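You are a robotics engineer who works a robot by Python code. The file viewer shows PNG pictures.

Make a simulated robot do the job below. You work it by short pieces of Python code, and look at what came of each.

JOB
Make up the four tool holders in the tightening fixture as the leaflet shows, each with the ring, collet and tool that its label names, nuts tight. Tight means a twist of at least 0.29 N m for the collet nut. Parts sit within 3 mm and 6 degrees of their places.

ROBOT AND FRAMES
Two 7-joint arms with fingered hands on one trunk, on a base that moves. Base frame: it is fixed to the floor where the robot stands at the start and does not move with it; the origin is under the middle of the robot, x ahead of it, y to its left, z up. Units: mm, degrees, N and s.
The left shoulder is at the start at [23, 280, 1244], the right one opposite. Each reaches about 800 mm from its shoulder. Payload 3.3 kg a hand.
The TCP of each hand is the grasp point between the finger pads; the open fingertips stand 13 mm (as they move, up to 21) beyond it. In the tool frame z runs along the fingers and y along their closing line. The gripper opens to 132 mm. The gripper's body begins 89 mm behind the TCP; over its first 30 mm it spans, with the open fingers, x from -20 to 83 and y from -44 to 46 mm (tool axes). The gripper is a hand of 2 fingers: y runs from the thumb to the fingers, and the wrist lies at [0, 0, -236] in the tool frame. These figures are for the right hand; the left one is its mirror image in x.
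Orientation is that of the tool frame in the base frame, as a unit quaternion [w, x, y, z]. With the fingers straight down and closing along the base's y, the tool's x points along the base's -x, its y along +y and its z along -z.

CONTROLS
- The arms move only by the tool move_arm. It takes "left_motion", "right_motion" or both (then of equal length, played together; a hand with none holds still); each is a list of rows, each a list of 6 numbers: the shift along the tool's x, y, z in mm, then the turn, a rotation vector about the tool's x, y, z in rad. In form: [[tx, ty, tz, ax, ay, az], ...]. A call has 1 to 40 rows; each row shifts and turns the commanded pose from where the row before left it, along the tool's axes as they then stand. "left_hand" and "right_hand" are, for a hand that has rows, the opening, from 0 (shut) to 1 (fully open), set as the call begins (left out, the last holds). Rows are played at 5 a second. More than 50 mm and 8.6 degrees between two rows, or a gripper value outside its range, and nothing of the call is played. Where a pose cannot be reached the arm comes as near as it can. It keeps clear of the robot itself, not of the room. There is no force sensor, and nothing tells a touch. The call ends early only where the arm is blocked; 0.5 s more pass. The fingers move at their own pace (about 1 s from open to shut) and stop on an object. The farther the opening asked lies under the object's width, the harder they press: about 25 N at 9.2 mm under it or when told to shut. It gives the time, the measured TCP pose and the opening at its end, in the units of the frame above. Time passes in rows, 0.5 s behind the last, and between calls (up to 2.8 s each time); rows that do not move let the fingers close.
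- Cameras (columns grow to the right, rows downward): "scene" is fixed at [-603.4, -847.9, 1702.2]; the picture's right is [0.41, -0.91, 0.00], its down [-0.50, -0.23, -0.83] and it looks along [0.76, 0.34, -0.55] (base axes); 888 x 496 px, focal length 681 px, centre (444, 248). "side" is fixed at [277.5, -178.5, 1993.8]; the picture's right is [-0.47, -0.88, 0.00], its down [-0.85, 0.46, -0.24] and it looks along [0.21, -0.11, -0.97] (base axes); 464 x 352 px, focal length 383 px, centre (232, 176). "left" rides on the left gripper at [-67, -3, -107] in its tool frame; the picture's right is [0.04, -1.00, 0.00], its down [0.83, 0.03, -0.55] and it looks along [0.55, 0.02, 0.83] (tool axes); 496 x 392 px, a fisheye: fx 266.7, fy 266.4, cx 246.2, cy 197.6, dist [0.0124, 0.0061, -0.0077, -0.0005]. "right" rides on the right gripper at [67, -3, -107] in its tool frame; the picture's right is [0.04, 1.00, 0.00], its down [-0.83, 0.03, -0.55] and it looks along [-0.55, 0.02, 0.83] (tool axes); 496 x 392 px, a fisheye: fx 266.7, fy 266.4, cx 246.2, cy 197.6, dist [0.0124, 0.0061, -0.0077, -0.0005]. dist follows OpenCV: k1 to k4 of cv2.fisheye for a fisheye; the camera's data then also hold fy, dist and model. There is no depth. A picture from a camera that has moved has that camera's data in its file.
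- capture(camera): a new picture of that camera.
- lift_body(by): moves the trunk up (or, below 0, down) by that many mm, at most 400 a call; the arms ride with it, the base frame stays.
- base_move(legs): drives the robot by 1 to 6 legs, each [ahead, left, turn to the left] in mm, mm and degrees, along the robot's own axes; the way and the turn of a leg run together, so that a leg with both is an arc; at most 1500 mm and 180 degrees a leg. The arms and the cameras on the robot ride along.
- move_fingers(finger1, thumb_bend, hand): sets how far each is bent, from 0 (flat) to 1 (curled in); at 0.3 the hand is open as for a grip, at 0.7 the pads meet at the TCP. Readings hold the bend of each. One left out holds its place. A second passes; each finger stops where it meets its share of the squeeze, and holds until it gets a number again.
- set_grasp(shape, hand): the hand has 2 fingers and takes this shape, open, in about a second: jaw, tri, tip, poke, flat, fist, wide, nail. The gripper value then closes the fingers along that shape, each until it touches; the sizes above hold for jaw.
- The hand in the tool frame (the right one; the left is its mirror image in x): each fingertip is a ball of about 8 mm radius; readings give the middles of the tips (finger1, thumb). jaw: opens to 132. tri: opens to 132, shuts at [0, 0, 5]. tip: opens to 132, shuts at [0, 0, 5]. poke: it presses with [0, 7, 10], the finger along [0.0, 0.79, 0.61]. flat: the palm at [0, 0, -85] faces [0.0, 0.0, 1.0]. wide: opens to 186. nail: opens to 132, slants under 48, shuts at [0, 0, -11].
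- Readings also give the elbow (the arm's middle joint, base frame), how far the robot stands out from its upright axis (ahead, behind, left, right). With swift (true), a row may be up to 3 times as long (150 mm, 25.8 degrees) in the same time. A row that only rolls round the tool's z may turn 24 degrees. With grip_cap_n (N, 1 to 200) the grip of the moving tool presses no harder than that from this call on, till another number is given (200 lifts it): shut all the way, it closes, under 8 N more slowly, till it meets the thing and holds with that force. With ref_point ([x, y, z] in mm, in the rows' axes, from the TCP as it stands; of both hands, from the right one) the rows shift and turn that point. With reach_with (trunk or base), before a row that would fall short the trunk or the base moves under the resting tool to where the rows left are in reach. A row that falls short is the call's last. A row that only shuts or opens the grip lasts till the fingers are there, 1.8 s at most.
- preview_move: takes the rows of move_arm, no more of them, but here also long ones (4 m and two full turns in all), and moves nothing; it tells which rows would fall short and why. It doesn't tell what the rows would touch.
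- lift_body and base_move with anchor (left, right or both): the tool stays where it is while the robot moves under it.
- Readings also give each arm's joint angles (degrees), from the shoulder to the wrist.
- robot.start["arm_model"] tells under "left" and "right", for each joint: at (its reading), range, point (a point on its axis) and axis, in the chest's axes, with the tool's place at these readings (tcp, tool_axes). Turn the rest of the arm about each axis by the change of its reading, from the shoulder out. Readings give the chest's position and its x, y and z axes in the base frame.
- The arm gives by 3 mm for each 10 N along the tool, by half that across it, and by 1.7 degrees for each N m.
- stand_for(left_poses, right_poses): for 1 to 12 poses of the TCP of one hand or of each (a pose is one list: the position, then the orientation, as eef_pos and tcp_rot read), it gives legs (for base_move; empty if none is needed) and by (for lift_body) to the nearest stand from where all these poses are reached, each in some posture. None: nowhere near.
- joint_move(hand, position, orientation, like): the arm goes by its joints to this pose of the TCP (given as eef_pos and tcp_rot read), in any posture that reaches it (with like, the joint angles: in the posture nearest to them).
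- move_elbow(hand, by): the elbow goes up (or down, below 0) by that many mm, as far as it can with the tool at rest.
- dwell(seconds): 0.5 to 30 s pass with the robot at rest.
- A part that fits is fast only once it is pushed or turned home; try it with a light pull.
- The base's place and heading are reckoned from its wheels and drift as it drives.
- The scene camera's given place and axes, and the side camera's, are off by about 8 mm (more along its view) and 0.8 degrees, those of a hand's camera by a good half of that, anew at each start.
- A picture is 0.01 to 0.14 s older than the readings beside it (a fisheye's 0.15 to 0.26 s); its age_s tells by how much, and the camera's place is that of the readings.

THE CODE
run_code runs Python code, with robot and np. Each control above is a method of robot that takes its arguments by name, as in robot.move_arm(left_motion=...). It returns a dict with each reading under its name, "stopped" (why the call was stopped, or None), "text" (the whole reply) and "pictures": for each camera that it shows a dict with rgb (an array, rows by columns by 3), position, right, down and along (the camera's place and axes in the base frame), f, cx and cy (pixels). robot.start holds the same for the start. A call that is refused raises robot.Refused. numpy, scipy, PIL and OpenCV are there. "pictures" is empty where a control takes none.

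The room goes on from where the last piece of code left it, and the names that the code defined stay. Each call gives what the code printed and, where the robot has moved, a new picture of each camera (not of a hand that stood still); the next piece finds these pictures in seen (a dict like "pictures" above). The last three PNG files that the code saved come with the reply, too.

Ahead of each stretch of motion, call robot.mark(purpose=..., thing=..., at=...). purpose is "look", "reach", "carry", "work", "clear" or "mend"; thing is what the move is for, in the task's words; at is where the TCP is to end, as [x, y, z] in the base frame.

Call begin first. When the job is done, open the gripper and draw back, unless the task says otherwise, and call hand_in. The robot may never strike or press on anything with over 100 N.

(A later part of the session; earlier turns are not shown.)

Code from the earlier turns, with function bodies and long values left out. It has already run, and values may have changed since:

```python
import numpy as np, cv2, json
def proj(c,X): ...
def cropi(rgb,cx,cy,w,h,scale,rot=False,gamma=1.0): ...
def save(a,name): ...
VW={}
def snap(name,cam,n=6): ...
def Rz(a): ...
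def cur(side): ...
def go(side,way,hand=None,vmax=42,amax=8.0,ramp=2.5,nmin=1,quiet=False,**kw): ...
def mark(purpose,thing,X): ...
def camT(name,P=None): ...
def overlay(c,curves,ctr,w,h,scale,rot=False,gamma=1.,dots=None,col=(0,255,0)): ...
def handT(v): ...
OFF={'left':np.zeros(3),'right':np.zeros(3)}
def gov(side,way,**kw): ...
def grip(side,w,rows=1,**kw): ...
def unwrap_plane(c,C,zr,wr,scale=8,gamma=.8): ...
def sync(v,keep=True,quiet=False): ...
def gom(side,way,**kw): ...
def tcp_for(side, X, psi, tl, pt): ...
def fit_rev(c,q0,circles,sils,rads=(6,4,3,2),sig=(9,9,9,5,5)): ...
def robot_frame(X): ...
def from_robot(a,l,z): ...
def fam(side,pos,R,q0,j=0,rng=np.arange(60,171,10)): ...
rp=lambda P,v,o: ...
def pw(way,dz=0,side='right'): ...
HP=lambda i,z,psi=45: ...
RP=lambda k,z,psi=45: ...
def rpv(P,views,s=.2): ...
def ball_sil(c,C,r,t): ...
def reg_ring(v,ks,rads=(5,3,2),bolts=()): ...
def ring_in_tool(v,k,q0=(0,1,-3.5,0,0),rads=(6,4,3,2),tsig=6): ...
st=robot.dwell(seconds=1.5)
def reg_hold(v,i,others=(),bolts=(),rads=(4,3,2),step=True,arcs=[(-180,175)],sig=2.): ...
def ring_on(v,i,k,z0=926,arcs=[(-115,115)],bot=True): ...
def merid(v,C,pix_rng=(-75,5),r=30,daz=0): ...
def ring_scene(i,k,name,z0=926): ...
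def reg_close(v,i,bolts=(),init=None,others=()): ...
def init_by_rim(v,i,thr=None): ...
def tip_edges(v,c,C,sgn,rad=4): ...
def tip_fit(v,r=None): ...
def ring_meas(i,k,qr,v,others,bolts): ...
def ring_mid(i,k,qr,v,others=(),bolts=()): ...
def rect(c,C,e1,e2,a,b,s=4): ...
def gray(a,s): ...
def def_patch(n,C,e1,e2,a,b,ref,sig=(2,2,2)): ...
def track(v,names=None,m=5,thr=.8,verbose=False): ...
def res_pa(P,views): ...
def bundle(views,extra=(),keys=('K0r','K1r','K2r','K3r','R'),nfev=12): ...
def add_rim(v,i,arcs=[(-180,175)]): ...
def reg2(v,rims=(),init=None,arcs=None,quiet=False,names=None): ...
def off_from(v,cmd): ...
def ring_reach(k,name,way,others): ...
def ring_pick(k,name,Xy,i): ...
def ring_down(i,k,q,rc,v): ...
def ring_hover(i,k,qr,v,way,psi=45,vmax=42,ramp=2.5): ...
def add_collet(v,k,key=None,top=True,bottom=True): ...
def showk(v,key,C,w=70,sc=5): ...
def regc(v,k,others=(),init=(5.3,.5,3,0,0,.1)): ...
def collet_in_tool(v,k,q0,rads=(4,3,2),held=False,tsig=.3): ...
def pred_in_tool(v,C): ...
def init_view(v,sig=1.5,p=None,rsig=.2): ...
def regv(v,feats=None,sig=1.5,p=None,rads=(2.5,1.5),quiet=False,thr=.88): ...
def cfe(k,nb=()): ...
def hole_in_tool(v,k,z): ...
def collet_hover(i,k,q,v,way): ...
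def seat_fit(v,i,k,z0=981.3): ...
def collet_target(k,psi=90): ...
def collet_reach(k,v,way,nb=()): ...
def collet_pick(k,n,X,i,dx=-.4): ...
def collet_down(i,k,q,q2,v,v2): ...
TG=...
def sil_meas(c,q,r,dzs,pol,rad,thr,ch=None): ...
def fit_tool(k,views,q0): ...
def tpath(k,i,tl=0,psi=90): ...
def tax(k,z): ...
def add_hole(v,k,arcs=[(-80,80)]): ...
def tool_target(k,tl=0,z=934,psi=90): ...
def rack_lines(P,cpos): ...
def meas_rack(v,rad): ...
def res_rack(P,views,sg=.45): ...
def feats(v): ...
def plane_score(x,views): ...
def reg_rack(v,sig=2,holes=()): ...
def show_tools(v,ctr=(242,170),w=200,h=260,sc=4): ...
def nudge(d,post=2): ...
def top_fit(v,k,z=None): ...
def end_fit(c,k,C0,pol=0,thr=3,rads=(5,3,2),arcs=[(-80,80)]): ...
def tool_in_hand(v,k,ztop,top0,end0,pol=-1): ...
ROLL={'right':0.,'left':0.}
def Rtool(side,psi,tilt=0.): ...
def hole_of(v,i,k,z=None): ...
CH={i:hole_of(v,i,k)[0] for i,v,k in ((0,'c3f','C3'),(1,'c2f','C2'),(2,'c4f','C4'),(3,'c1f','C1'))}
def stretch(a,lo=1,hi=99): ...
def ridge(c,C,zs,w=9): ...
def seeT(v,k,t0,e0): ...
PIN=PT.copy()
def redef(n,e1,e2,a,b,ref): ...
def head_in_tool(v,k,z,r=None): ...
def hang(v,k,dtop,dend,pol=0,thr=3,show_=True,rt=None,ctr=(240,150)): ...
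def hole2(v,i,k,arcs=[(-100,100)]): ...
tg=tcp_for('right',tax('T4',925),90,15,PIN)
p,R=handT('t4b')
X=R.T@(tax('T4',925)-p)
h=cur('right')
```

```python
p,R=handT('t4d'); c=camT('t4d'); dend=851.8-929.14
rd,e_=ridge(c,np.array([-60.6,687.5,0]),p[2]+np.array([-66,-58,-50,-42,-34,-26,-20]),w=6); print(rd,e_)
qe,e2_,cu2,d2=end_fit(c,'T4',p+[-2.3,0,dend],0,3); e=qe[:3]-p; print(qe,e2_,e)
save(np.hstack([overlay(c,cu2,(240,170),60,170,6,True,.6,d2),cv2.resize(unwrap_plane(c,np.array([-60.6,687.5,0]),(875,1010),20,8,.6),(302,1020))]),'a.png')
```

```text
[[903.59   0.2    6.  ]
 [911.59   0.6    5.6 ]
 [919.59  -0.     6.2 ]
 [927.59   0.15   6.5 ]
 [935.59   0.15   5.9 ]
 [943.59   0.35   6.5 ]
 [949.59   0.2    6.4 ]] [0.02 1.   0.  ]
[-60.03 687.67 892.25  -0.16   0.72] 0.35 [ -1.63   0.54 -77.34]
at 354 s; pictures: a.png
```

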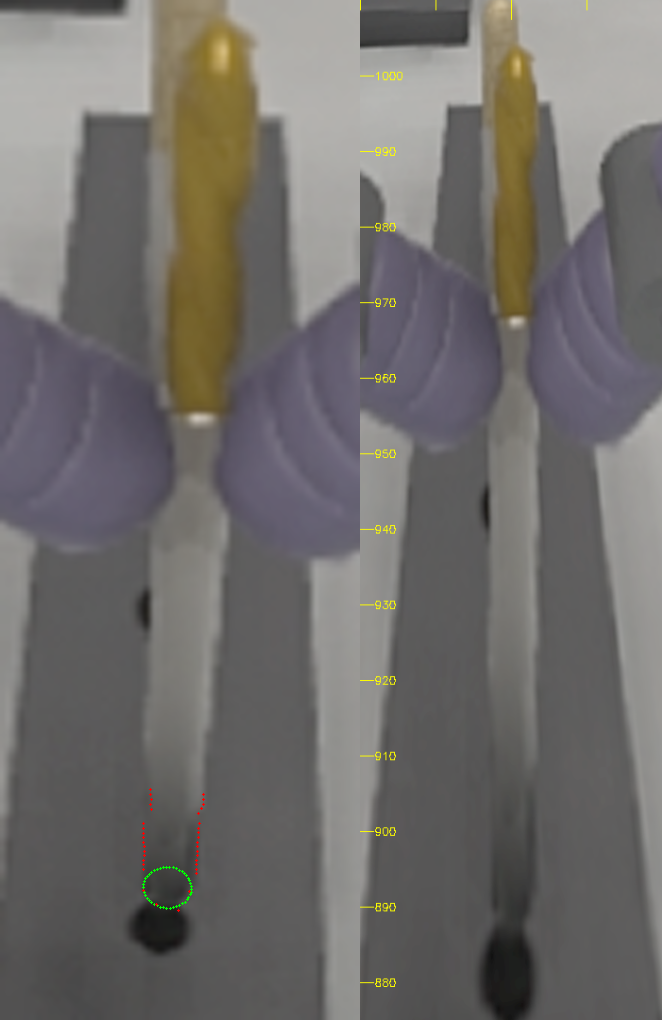

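```python
way=[(-55,683,1015,90,15),(-35,650,1062,90,15),(15,565,1075,90,15),(36.0,535.8,1066.5,90,15)]
print(pw(way))
gom('right',way,vmax=22,ramp=4,post=3)
snap('t4e','right'); regv('t4e'); sync('t4e')
def endhole(v,k,i,ck,e0,pol=0,arcs=[(-100,100)]):
    p,R=handT(v); c=camT(v)
    qe,e2_,cu2,d2=end_fit(c,k,p+e0,pol,3); e=qe[:3]-p
    H,im2=hole2(v,i,ck,arcs); print('end',qe[:3],e2_,'rel',e,'end - hole',qe[:3]-H,'vs CH',qe[:3]-CH[i])
    ctr=proj(c,qe[:3])[0]
    save(np.hstack([overlay(c,cu2,ctr,44,70,12,True,.7,d2),cropi(c['rgb'],*ctr,44,70,12,True,.7)]),'a.png'); return e,H
e,H=endhole('t4e','T4',2,'C4',np.array([-1.9,.55,dend]))
```

```text
every row is in reach
right cmd [  31.25  537.23 1062.24   90.     15.  ] read-cmd [ 2.18  0.24 -0.84] rot [-0.02 -0.03 -0.1 ] w 2.2 J [104, 55, -116, 135, -59, -7, 9] zc 1382.9 stop None
t4e ['L1a', 'L1b', 'L2a', 'L2b', 'M0', 'K1', 'K2', 'K3', 'M1a', 'M0a', 'M0b', 'MC1', 'L2c', 'L2d', 'F0', 'F1', 'F2', 'F4', 'F5', 'F8'] res 0.38  hand [  36.85  535.57 1065.58] moved from guess [ 0.58 -0.17 -0.64 -0.02 -0.18  0.02]
sync t4e hand [  36.85  535.57 1065.58] OFF [ 5.6  -1.66  3.33] rot [ 0.03 -0.08  0.07]
hole [ 33.9  535.88 981.54] 0.22
end [ 33.26 533.48 988.24] 2.11 rel [ -3.6   -2.09 -77.34] end - hole [-0.64 -2.4   6.69] vs CH [-0.79 -2.85  6.69]
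at 358 s; pictures: scene, right, side, a.png
```

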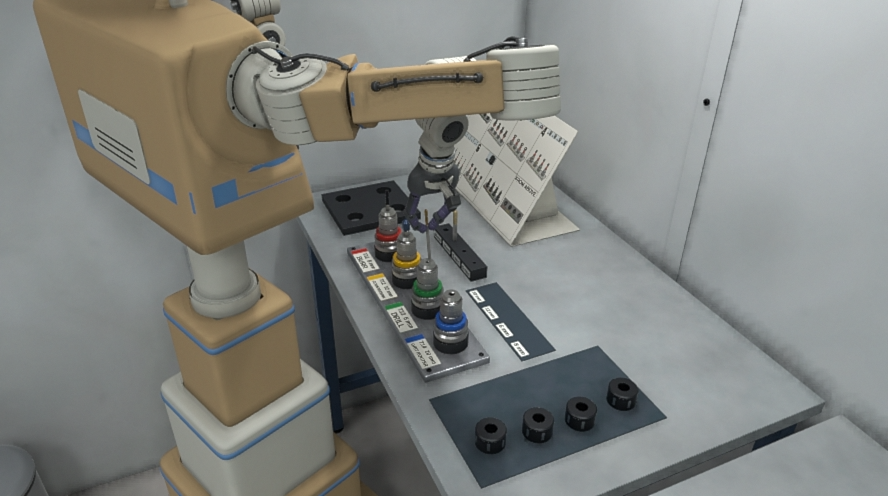

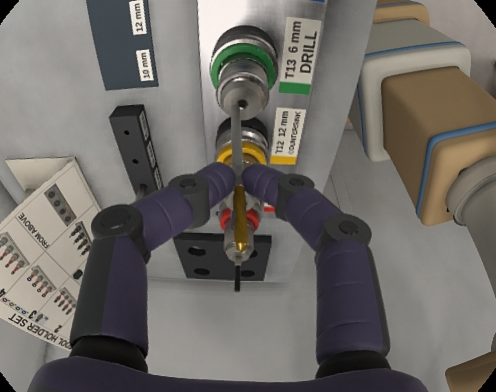

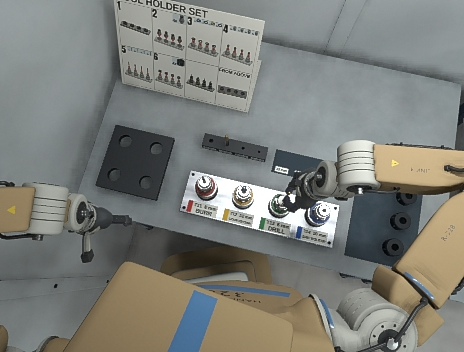

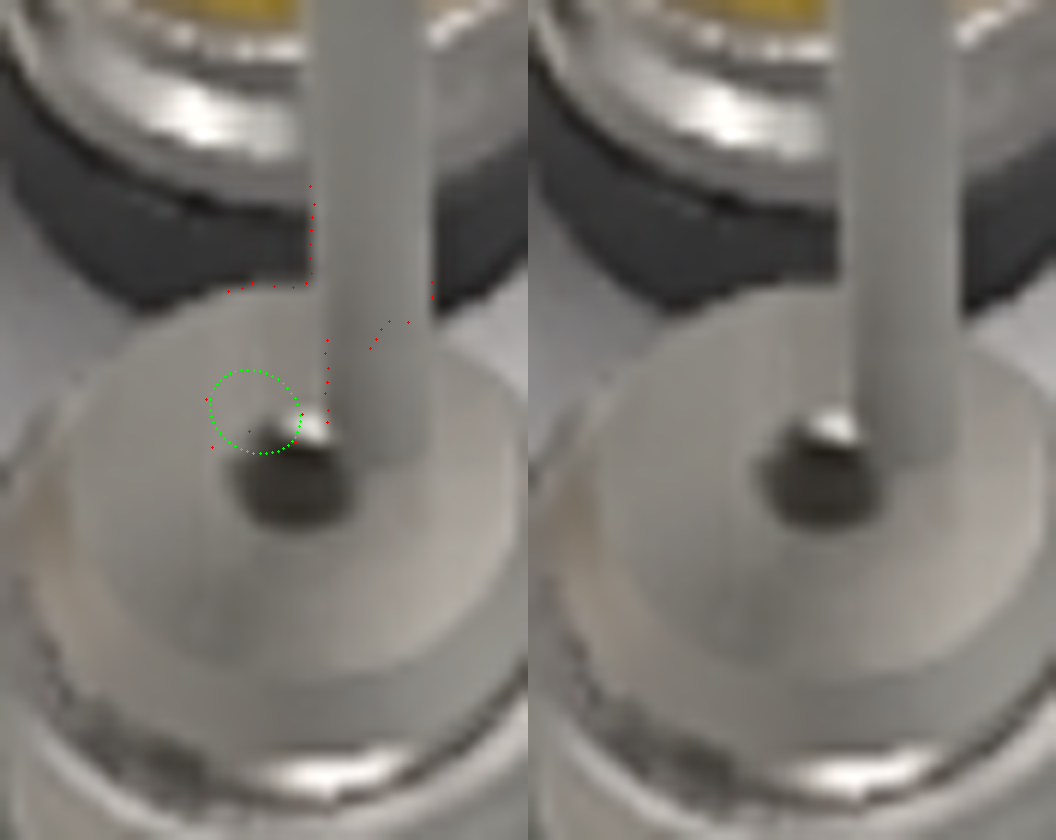

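```python
print(st['right_fingertips'])
def axis_fit(v,k,q0,zr,rads=(6,4,2.5),thr=5):
    """axis of the held shank from its outlines; q0 = point and lean guess"""
    c=camT(v); r=TG[k]['d']/2
    return fit_rev(c,np.array(q0,float),[],[(r,zr[0],zr[1],0,thr,.5)],rads,sig=(.01,4,.01,.01,4))
p,R=handT('t4e'); c=camT('t4e')
snap('s_t4e','scene'); VW['s_t4e']['cam']='sc'; VW['s_t4e']['stand']=0
a=unwrap_plane(c,np.array([34.5,536,0]),(970,1110),20,7,.7); b=unwrap_plane(camT('s_t4e'),np.array([34,536,0]),(970,1110),20,7,.8)
snap('d_t4e','side'); 
save(np.hstack([a,b]),'a.png')
```

```text
[[-0.4, 8.2, 5.4], [-0.2, -10.3, 5.1]]
at 358 s; pictures: a.png
```

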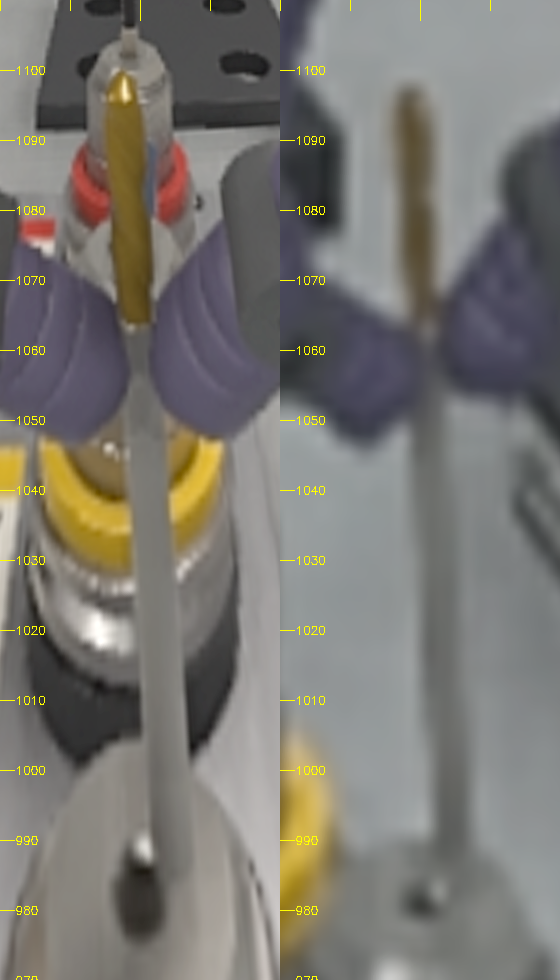

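```python
h=cur('right'); ROLL['right']=-3.7
go('right',[(*(h[:3]+[0,.3,-2]),90,15)],vmax=3,amax=1,nmin=5,post=3)
snap('t4f','right'); regv('t4f'); sync('t4f',keep=False); print(st['right_fingertips'])
e,H=endhole('t4f','T4',2,'C4',np.array([-2.3,.2,dend]),arcs=[(-80,80)])
snap('s_t4f','scene'); VW['s_t4f']['cam']='sc'; VW['s_t4f']['stand']=0
a=unwrap_plane(camT('t4f'),np.array([34,536,0]),(970,1110),20,7,.7); b=unwrap_plane(camT('s_t4f'),np.array([34,536,0]),(970,1110),20,7,.8)
save(np.hstack([a,b]),'b.png')
```

```text
right cmd [  31.25  537.53 1060.24   90.96   15.06] read-cmd [ 1.11 -0.22 -0.04] rot [ 0.22  0.12 -0.  ] w 2.2 J [103, 55, -116, 132, -58, -2, 6] zc 1382.9 stop None
t4f ['L1a', 'L1b', 'L2a', 'L2b', 'M0', 'K3', 'M1a', 'M1b', 'M0a', 'M0b', 'MC1', 'L2c', 'L2d', 'F0', 'F1', 'F2', 'F3', 'F4', 'F5', 'F7', 'F8'] res 0.35  hand [  36.96  535.62 1063.76] moved from guess [-0.04 -0.43  0.34  0.18 -0.09  0.07]
sync t4f hand [  36.96  535.62 1063.76] OFF [ 5.71 -1.91  3.52] rot [0.23 0.01 0.12]
[[-0.4, 8.2, 5.4], [-0.2, -10.3, 5.1]]
hole [ 33.87 536.06 981.54] 0.09
end [ 37.71 536.21 986.42] 0.59 rel [  0.75   0.59 -77.34] end - hole [3.83 0.16 4.87] vs CH [ 3.66 -0.12  4.87]
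at 360 s; pictures: scene, right, side, a.png, b.png
```

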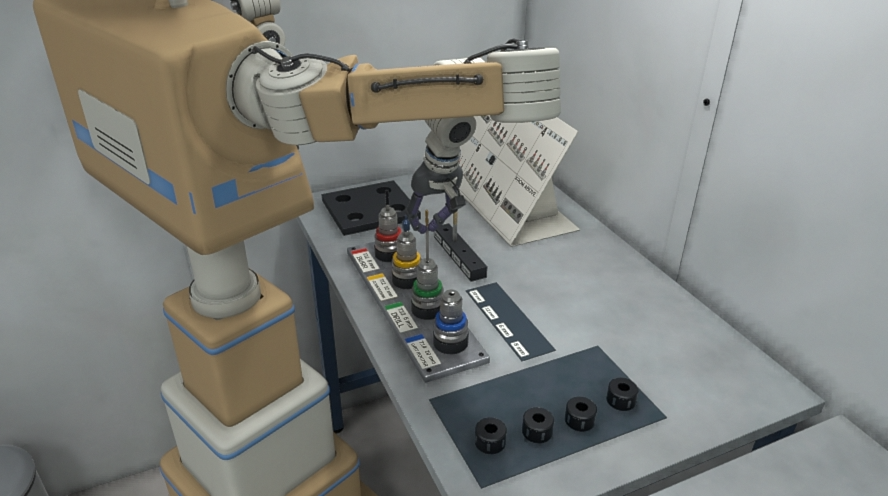

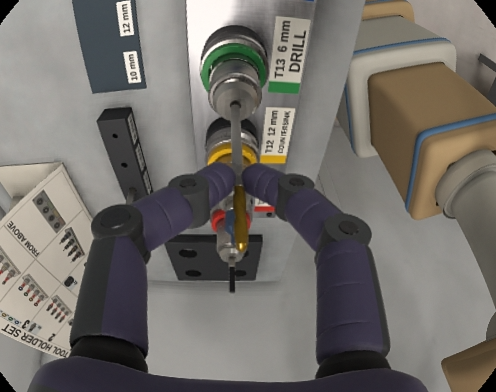

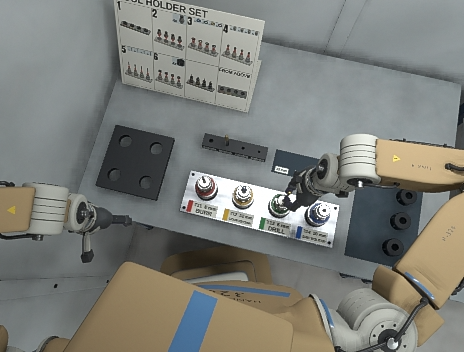

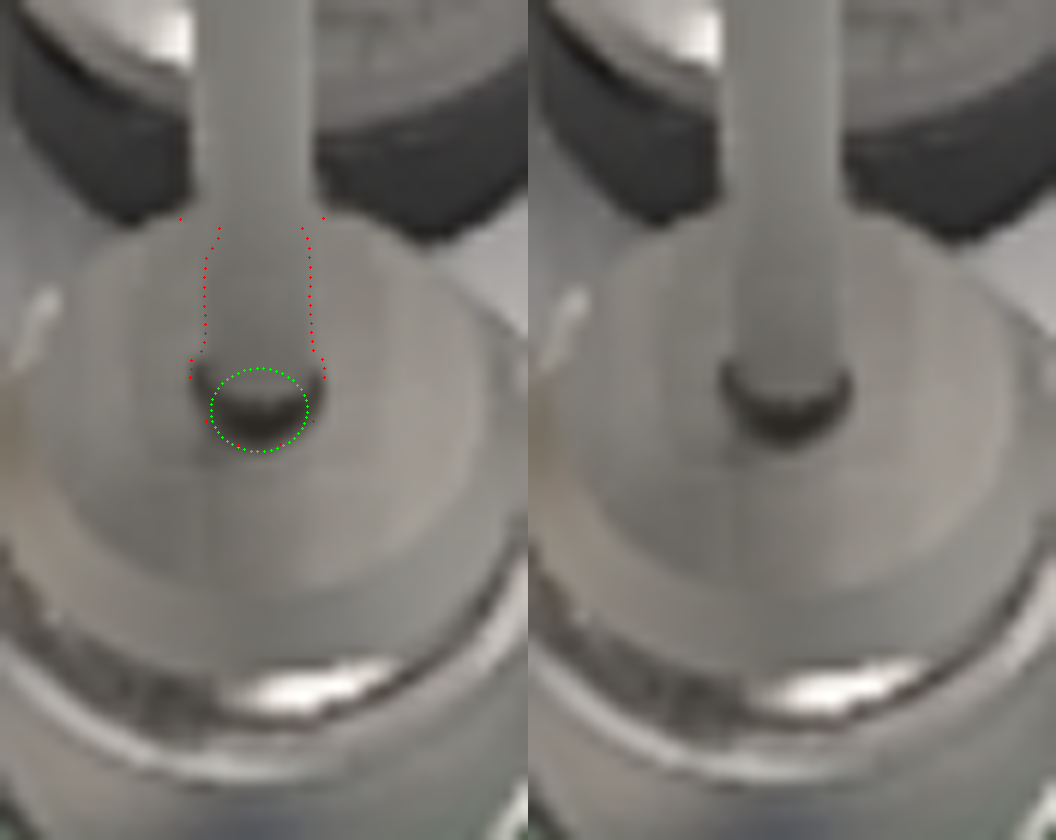

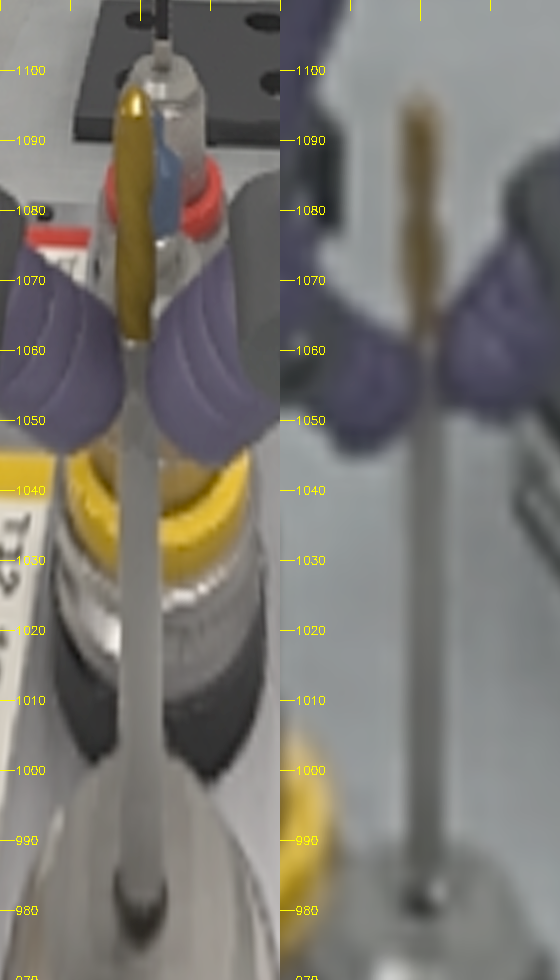

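```python
mark('work','6 mm drill into the T13 collet',(37,536,1003))
h=cur('right')
go('right',[(*(h[:3]+[-.1,-.2,-11]),90,15)],vmax=2.5,post=1)
snap('t4g','right'); regv('t4g'); sync('t4g',keep=False)
save(np.hstack([cropi(VW[v]['rgb'],240,175,70,170,6,True,.7) for v in('t4f','t4g')]),'a.png')
```

```text
right cmd [  31.15  537.33 1049.24   90.96   15.06] read-cmd [ 2.4  -1.64  1.06] rot [ 0.05  0.07 -0.09] w 1.8 J [101, 55, -116, 131, -57, -4, 4] zc 1382.9 stop None
t4g ['L1a', 'L1b', 'L2a', 'L2b', 'M0', 'K2', 'K3', 'M1a', 'M1b', 'M0a', 'M0b', 'MC1', 'L2c', 'L2d', 'F0', 'F1', 'F2', 'F3', 'F4', 'F7', 'F8'] res 0.35  hand [  37.34  535.29 1052.73] moved from guess [ 0.36 -0.25  0.11  0.16 -0.08  0.08]
sync t4g hand [  37.34  535.29 1052.73] OFF [ 6.2  -2.04  3.49] rot [0.21 0.02 0.13]
at 362 s; pictures: scene, right, side, a.png
```

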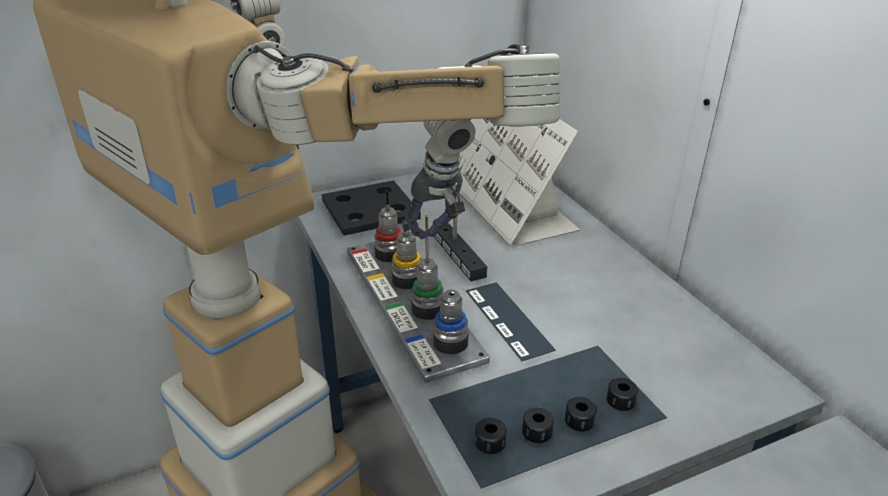

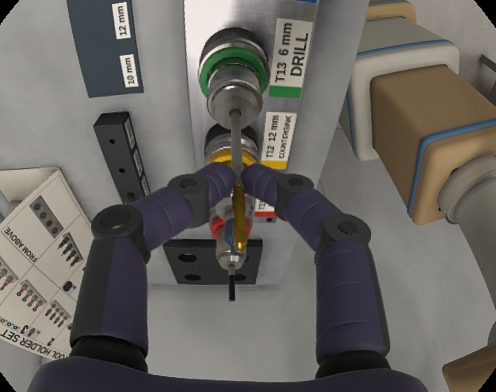

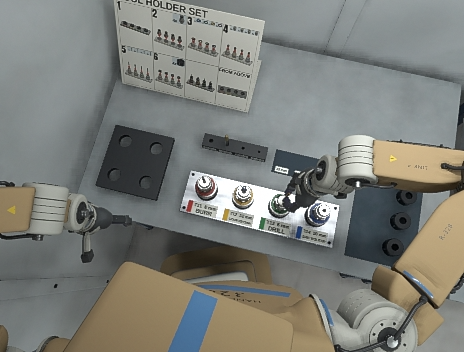

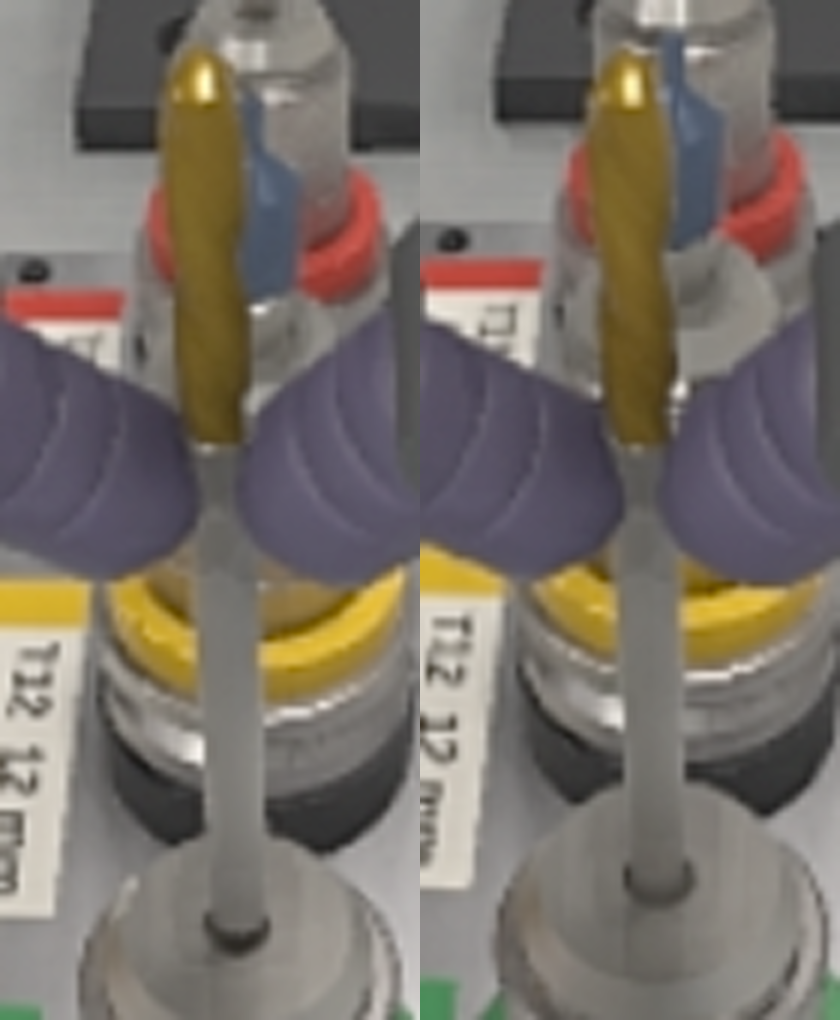

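```python
h=cur('right')
go('right',[(*(h[:3]+[-.6,.2,-44]),90,15),(*(h[:3]+[-.6,.2,-52]),90,15)],vmax=7,ramp=4,post=2)
snap('t4h','right'); regv('t4h'); sync('t4h',keep=False)
save(np.hstack([cropi(VW[v]['rgb'],240,175,70,170,6,True,.7) for v in('t4g','t4h')]),'a.png')
save(unwrap_plane(camT('t4h'),np.array([34,536,0]),(970,1050),20,9,.7),'b.png')
```

```text
right cmd [ 30.55 537.53 997.24  90.96  15.06] read-cmd [ 1.36 -0.62  1.46] rot [-0.03  0.13  0.08] w 2.2 J [93, 53, -120, 125, -50, -10, -3] zc 1383.9 stop None
t4h ['L1b', 'L2a', 'M0', 'M1', 'K2', 'K3', 'M1a', 'M1b', 'M0a', 'M0b', 'MC1', 'L2c', 'L2d', 'F0', 'F1', 'F2', 'F3', 'F4', 'F7', 'F8'] res 0.53  hand [  35.71  535.44 1001.29] moved from guess [-1.03 -0.18  0.57  0.13  0.    0.04]
sync t4h hand [  35.71  535.44 1001.29] OFF [ 5.16 -2.09  4.05] rot [0.18 0.1  0.09]
at 364 s; pictures: scene, right, side, a.png, b.png
```

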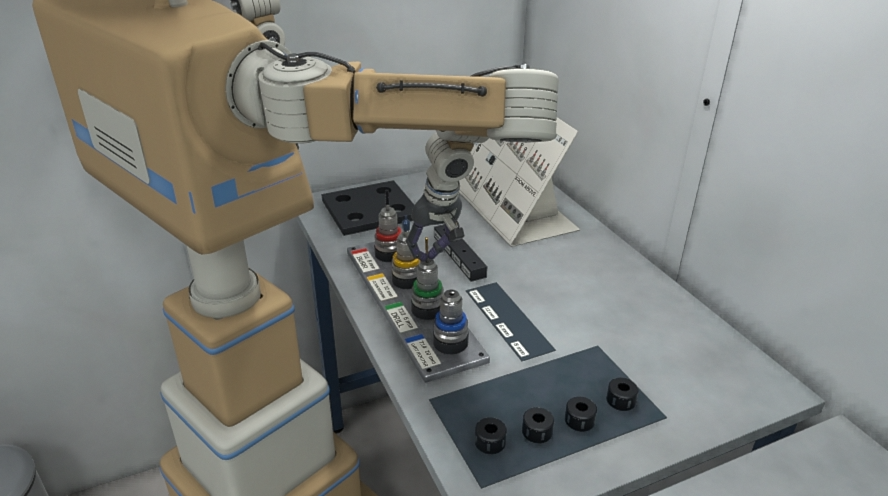

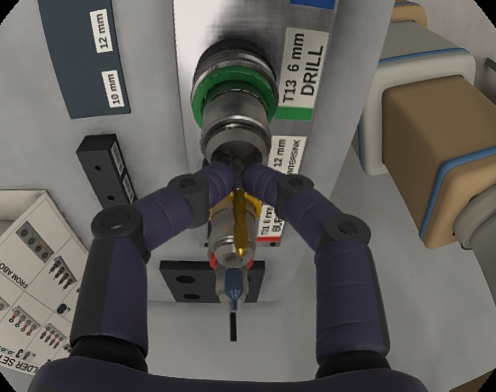

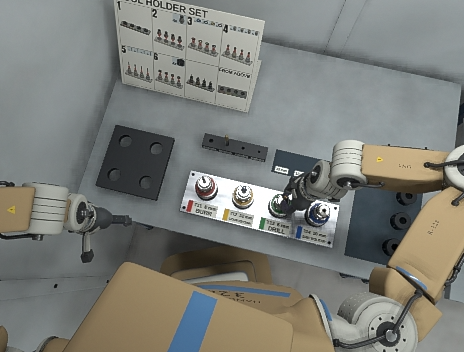

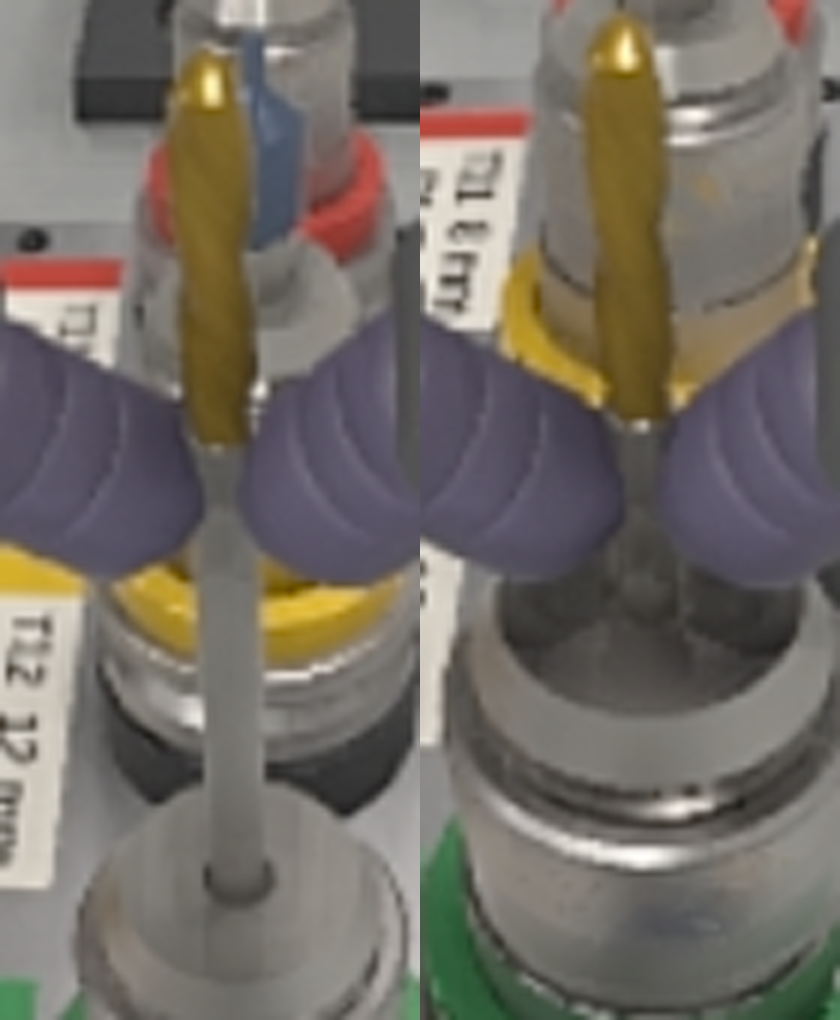

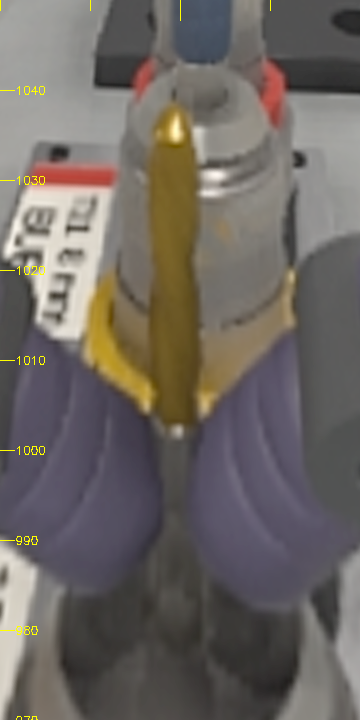

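```python
OFF['right']=np.array([5.2,-2,3.5])
tg=tcp_for('right',tax('T2',936),90,15,PIN) if ROLL['right']==0 else None
mark('clear','6 mm drill',(36,536,1062))
grip('right',36,rows=2,quiet=True)
r0=ROLL['right']; ROLL['right']=0; tg=tcp_for('right',tax('T2',936),90,15,(-.9,0,4.8)); print(tg)
way=[(36,536,1040,90,15),(30,546,1064,90,15),(-70,625,1058,90,15),(tg[0]+6,tg[1]-5,1005,90,15),(tg[0],tg[1],tg[2]+12,90,15)]
print(pw(way))
mark('reach','10 mm grit router',tg)
gom('right',way,vmax=38,post=3)
snap('t2a','right'); reg_rack('t2a'); sync('t2a')
p,R=handT('t2a'); print('pinch point in tool',R.T@(tax('T2',936)-p))
save(np.hstack([show_tools('t2a',(242,150),140,240,4),cv2.resize(unwrap_plane(camT('t2a'),tax('T2',930),(875,970),20,8,.6),(404,960))]),'a.png')
```

```text
[-158.31  686.74  940.4 ]
every row is in reach
right cmd [-162.77  687.09  949.26   90.     15.  ] read-cmd [ 2.47 -0.33  0.14] rot [ 0.19 -0.12 -0.13] w 37.5 J [83, 7, -119, 52, -46, 16, -13] zc 1384.5 stop None
t2a ['L0b', 'F1'] res 0.51 0.22 hand [-158.17  687.14  951.95] moved [ 0.17  0.34 -0.48  0.04  0.02 -0.01] sd [0.46 0.23 0.37]
sync t2a hand [-158.17  687.14  951.95] OFF [4.6  0.06 2.69] rot [0.09 0.12 0.04]
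pinch point in tool [ 1.98  0.43 15.99]
at 369 s; pictures: scene, right, side, a.png
```

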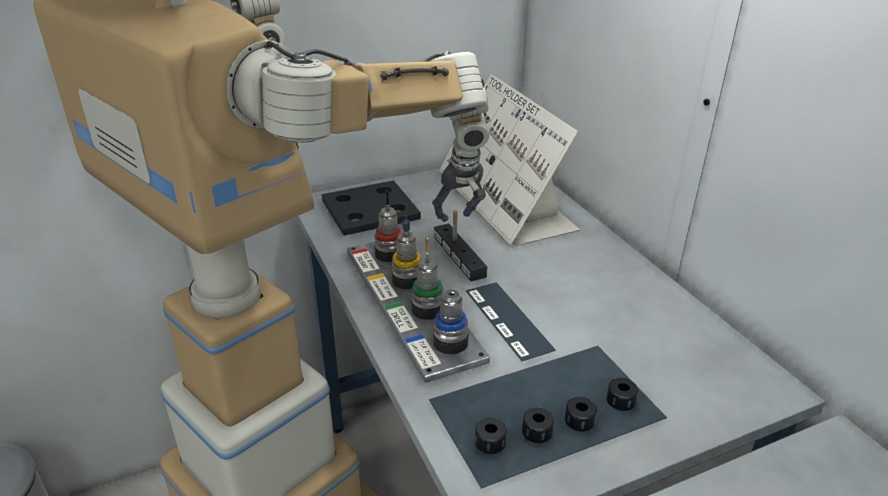

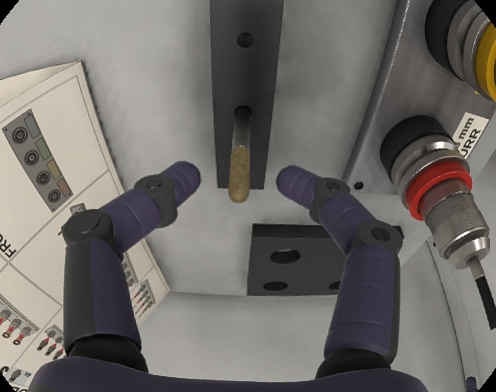

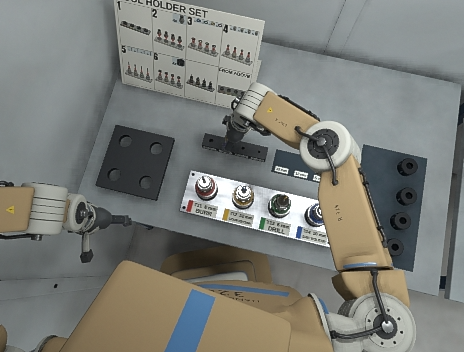

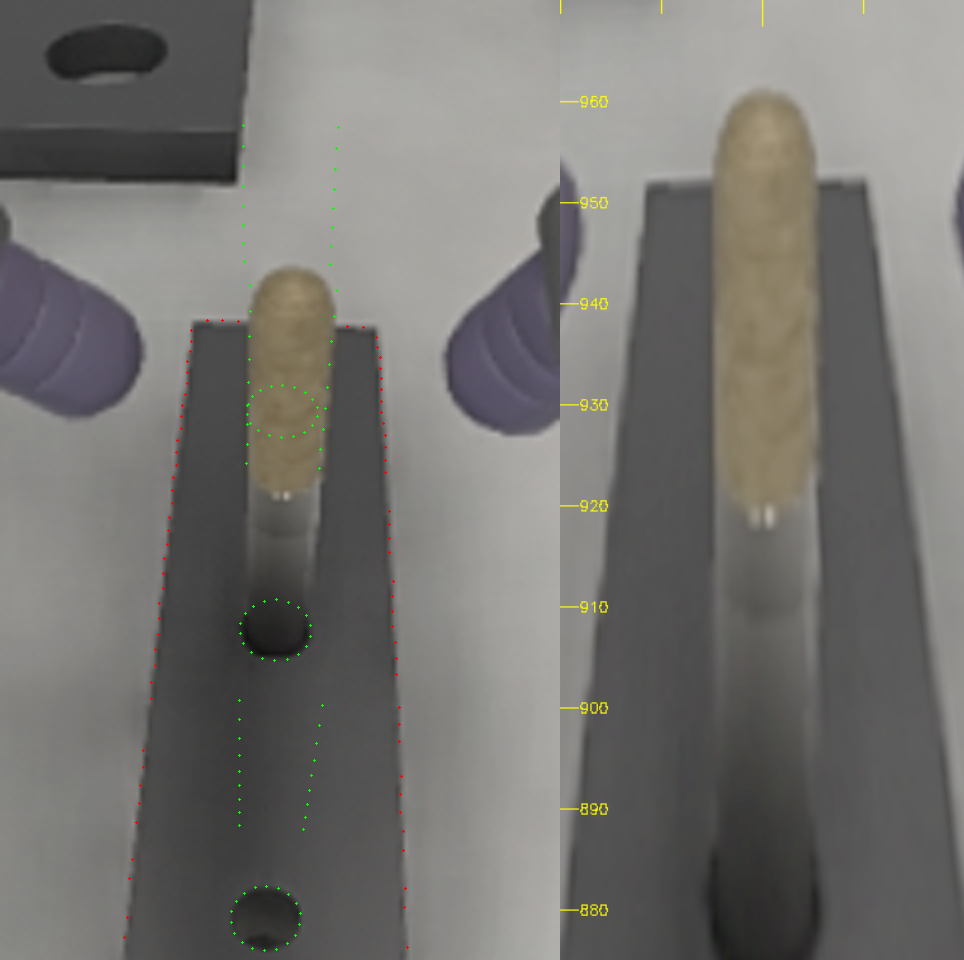

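```python
C2=tax('T2',936)+[0,.35,0]; tg=tcp_for('right',C2,90,15,(-.9,0,4.8))
gov('right',[(*tg,90,15)],vmax=4,hand=27/132,post=3)
snap('t2b','right'); reg_rack('t2b'); sync('t2b',keep=False)
p,R=handT('t2b'); X=R.T@(C2-p); print('pinch point in tool',X,'x at ball height',X[0]-(X[2]-4.8)*np.tan(np.radians(15)), st['right_fingertips'])
save(np.hstack([show_tools('t2b',(242,170),140,240,4),cv2.resize(unwrap_plane(camT('t2b'),C2,(875,970),20,8,.6),(404,960))]),'a.png')
```

```text
right cmd [-162.91  687.03  937.71   90.     15.  ] read-cmd [ 1.83 -0.44  0.59] rot [ 0.05 -0.18 -0.01] w 26.2 J [81, 6, -120, 49, -45, 16, -14] zc 1384.5 stop None
t2b ['F1'] res 0.3 0.18 hand [-157.6   686.62  939.93] moved [ 0.89 -0.58 -0.66  0.09  0.11  0.02] sd [0.49 0.32 0.45]
sync t2b hand [-157.6   686.62  939.93] OFF [ 5.32 -0.41  2.21] rot [0.14 0.21 0.07]
pinch point in tool [-1.7  -0.46  4.53] x at ball height -1.6261692292557925 [[0.0, 20.9, 4.8], [-0.3, -21.8, 5.0]]
at 371 s; pictures: scene, right, side, a.png
```

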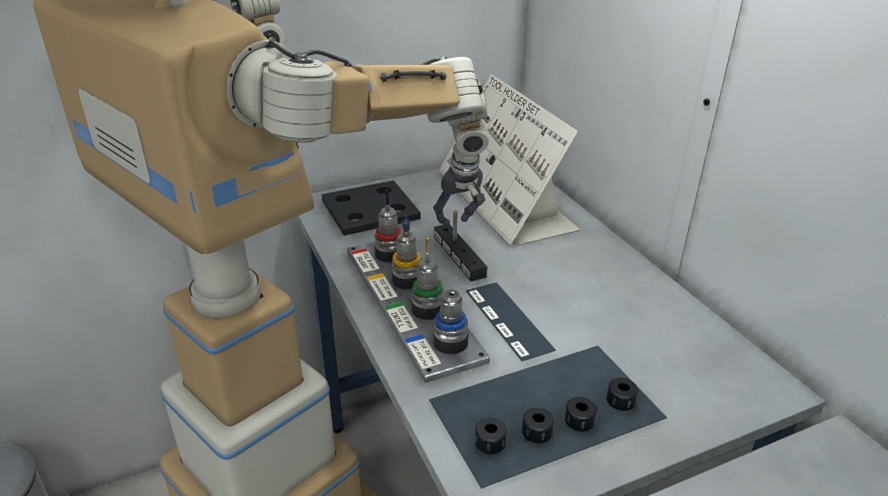

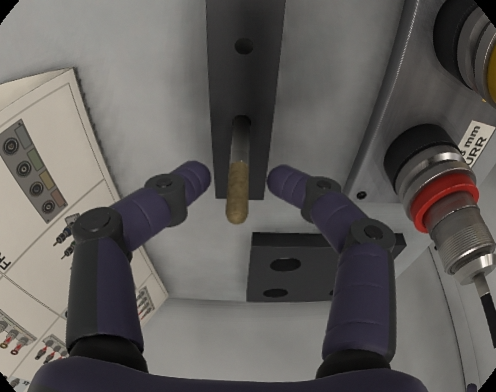

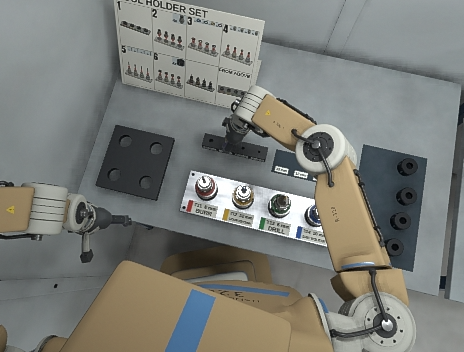

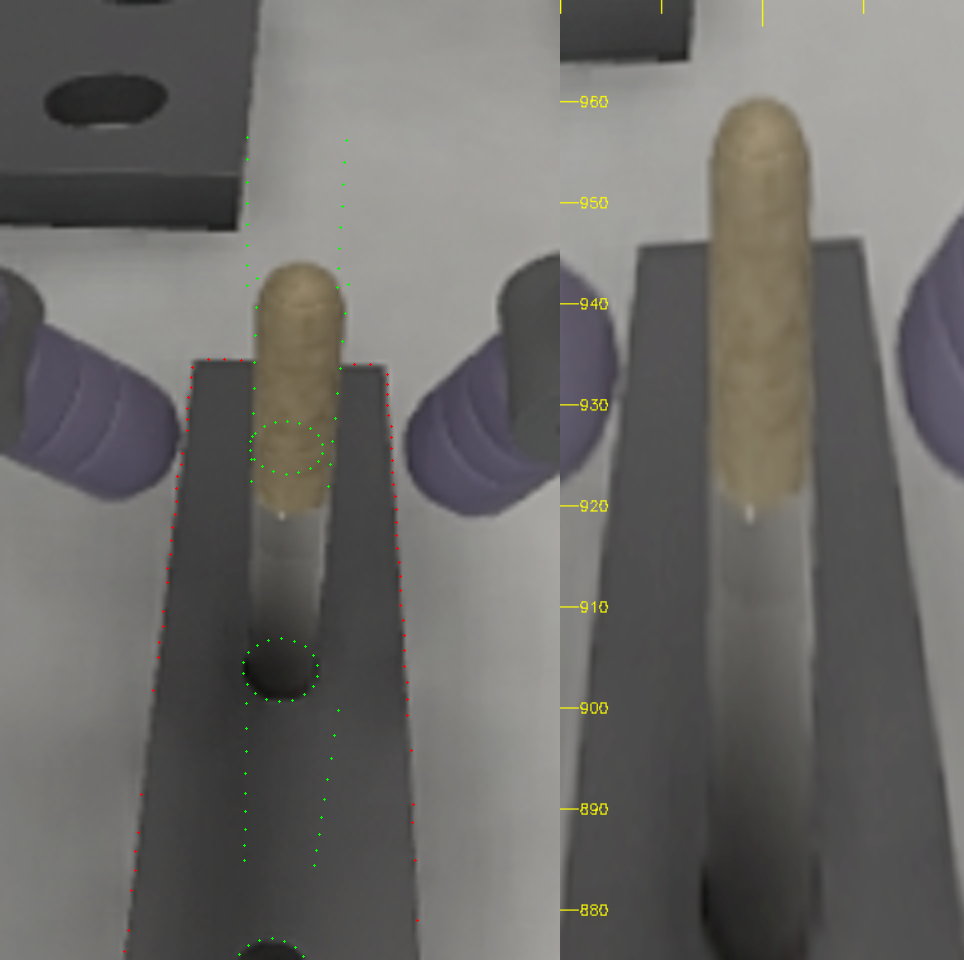

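```python
h=cur('right')
go('right',[(*(h[:3]+[-.8,0,0]),90,15)],vmax=3,hand=0,post=6,grip_cap_n=7)
print(st['right_fingertips'])
snap('t2c','right'); reg_rack('t2c'); sync('t2c',keep=False)
p,R=handT('t2c'); X=R.T@(C2-p); print('x at ball height',X[0]-(X[2]-4.8)*np.tan(np.radians(15)))
save(np.hstack([cv2.resize(unwrap_plane(camT(v),C2,(875,970),20,8,.6),(404,960)) for v in('t2b','t2c')]),'a.png')
```

```text
right cmd [-163.71  687.03  937.71   90.     15.  ] read-cmd [ 2.63 -0.44  0.49] rot [ 0.05 -0.18 -0.01] w 7.2 J [81, 6, -120, 49, -45, 16, -14] zc 1384.5 stop None
[[-0.2, 10.5, 4.8], [-0.3, -11.4, 3.7]]
t2c ['F1', 'F2'] res 0.95 0.19 hand [-158.01  686.71  939.71] moved [ 0.44 -0.03 -0.28  0.05  0.04 -0.03] sd [0.55 0.33 0.44]
sync t2c hand [-158.01  686.71  939.71] OFF [ 5.7  -0.32  1.99] rot [0.1  0.14 0.02]
x at ball height -1.199755463503715
at 374 s; pictures: scene, right, side, a.png
```

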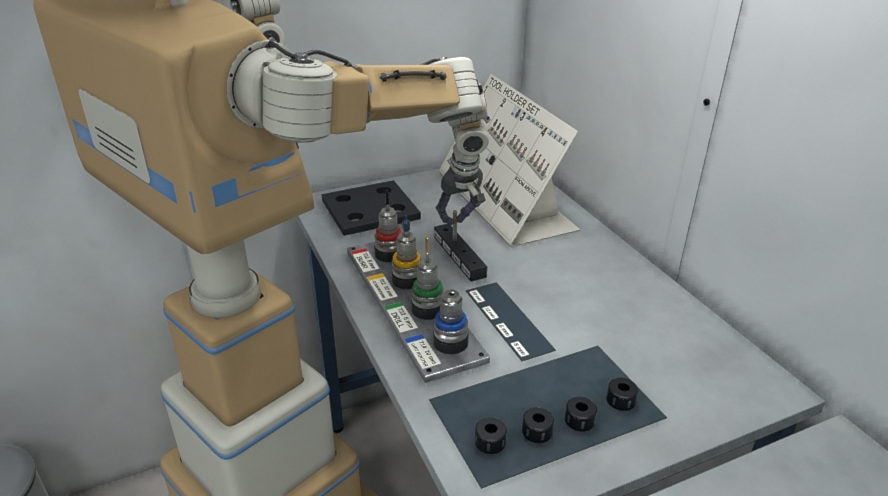

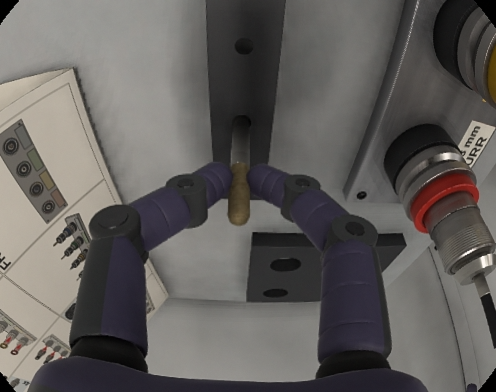

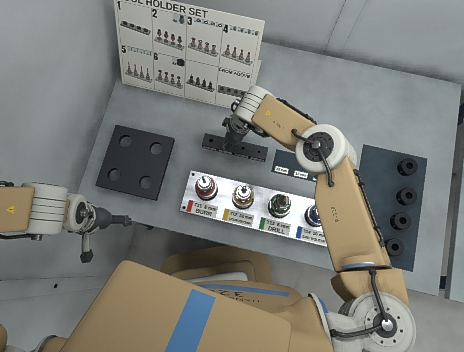

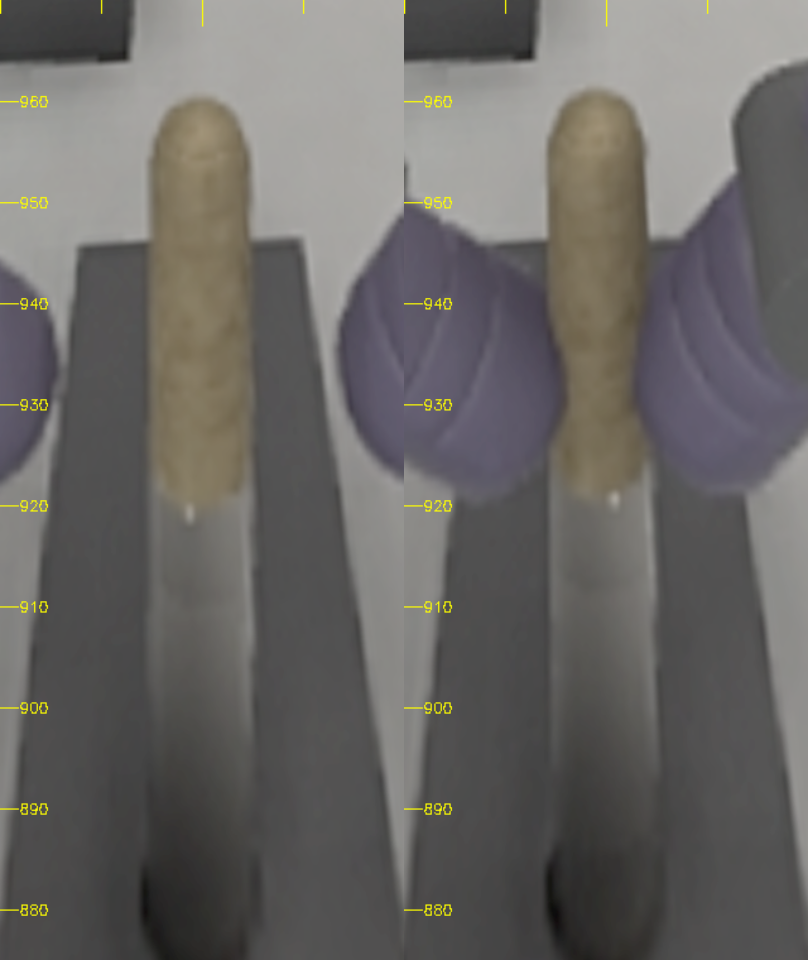

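```python
mark('carry','10 mm grit router to the T14 collet',(148,536,1078))
h=cur('right')
go('right',[(*(h[:3]+[0,.2,40]),90,15)],vmax=6,post=2)
print(st['right_fingertips'])
snap('t2d','right'); reg_rack('t2d'); sync('t2d',keep=False)
dend=851.8-939.7
p,R=handT('t2d'); c=camT('t2d')
rd,e_=ridge(c,np.array([-161,686.7,0]),p[2]+np.array([-76,-66,-58,-50,-42,-34,-26,8,12]),w=8); print(rd,e_)
qe,e2_,cu2,d2=end_fit(c,'T2',p+[-2.6,0,dend],0,3); e=qe[:3]-p; print(qe,e2_,e)
save(np.hstack([cropi(VW[v]['rgb'],240,160,70,170,6,True,.7) for v in('t2c','t2d')]+[overlay(c,cu2,(240,160),70,170,6,True,.6,d2)]),'a.png')
```

```text
right cmd [-163.71  687.23  977.71   90.     15.  ] read-cmd [ 2.25 -1.12 -0.11] rot [ 0.08 -0.07 -0.12] w 7.2 J [87, 9, -117, 57, -49, 15, -12] zc 1384.5 stop None
[[-0.2, 10.5, 4.8], [-0.3, -11.4, 3.7]]
t2d ['L0b', 'F0', 'F1', 'F2'] res 0.4 0.22 hand [-158.28  686.25  980.04] moved [-0.25 -0.75  0.31  0.05  0.01 -0.01] sd [0.44 0.26 0.32]
sync t2d hand [-158.28  686.25  980.04] OFF [ 5.43 -0.98  2.32] rot [0.1  0.11 0.04]
[[904.04   0.6   10.4 ]
 [914.04   0.4   10.  ]
 [922.04   0.6   10.6 ]
 [930.04   0.3   10.2 ]
 [938.04   0.05  10.1 ]
 [946.04  -0.    10.2 ]
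 [954.04  -0.45  10.3 ]
 [988.04  -1.    10.  ]
 [992.04  -1.1    9.8 ]] [0.03 1.   0.  ]
[-161.35  687.77  892.14    0.42   -1.74] 0.44 [ -3.07   1.52 -87.9 ]
at 376 s; pictures: scene, right, side, a.png
```

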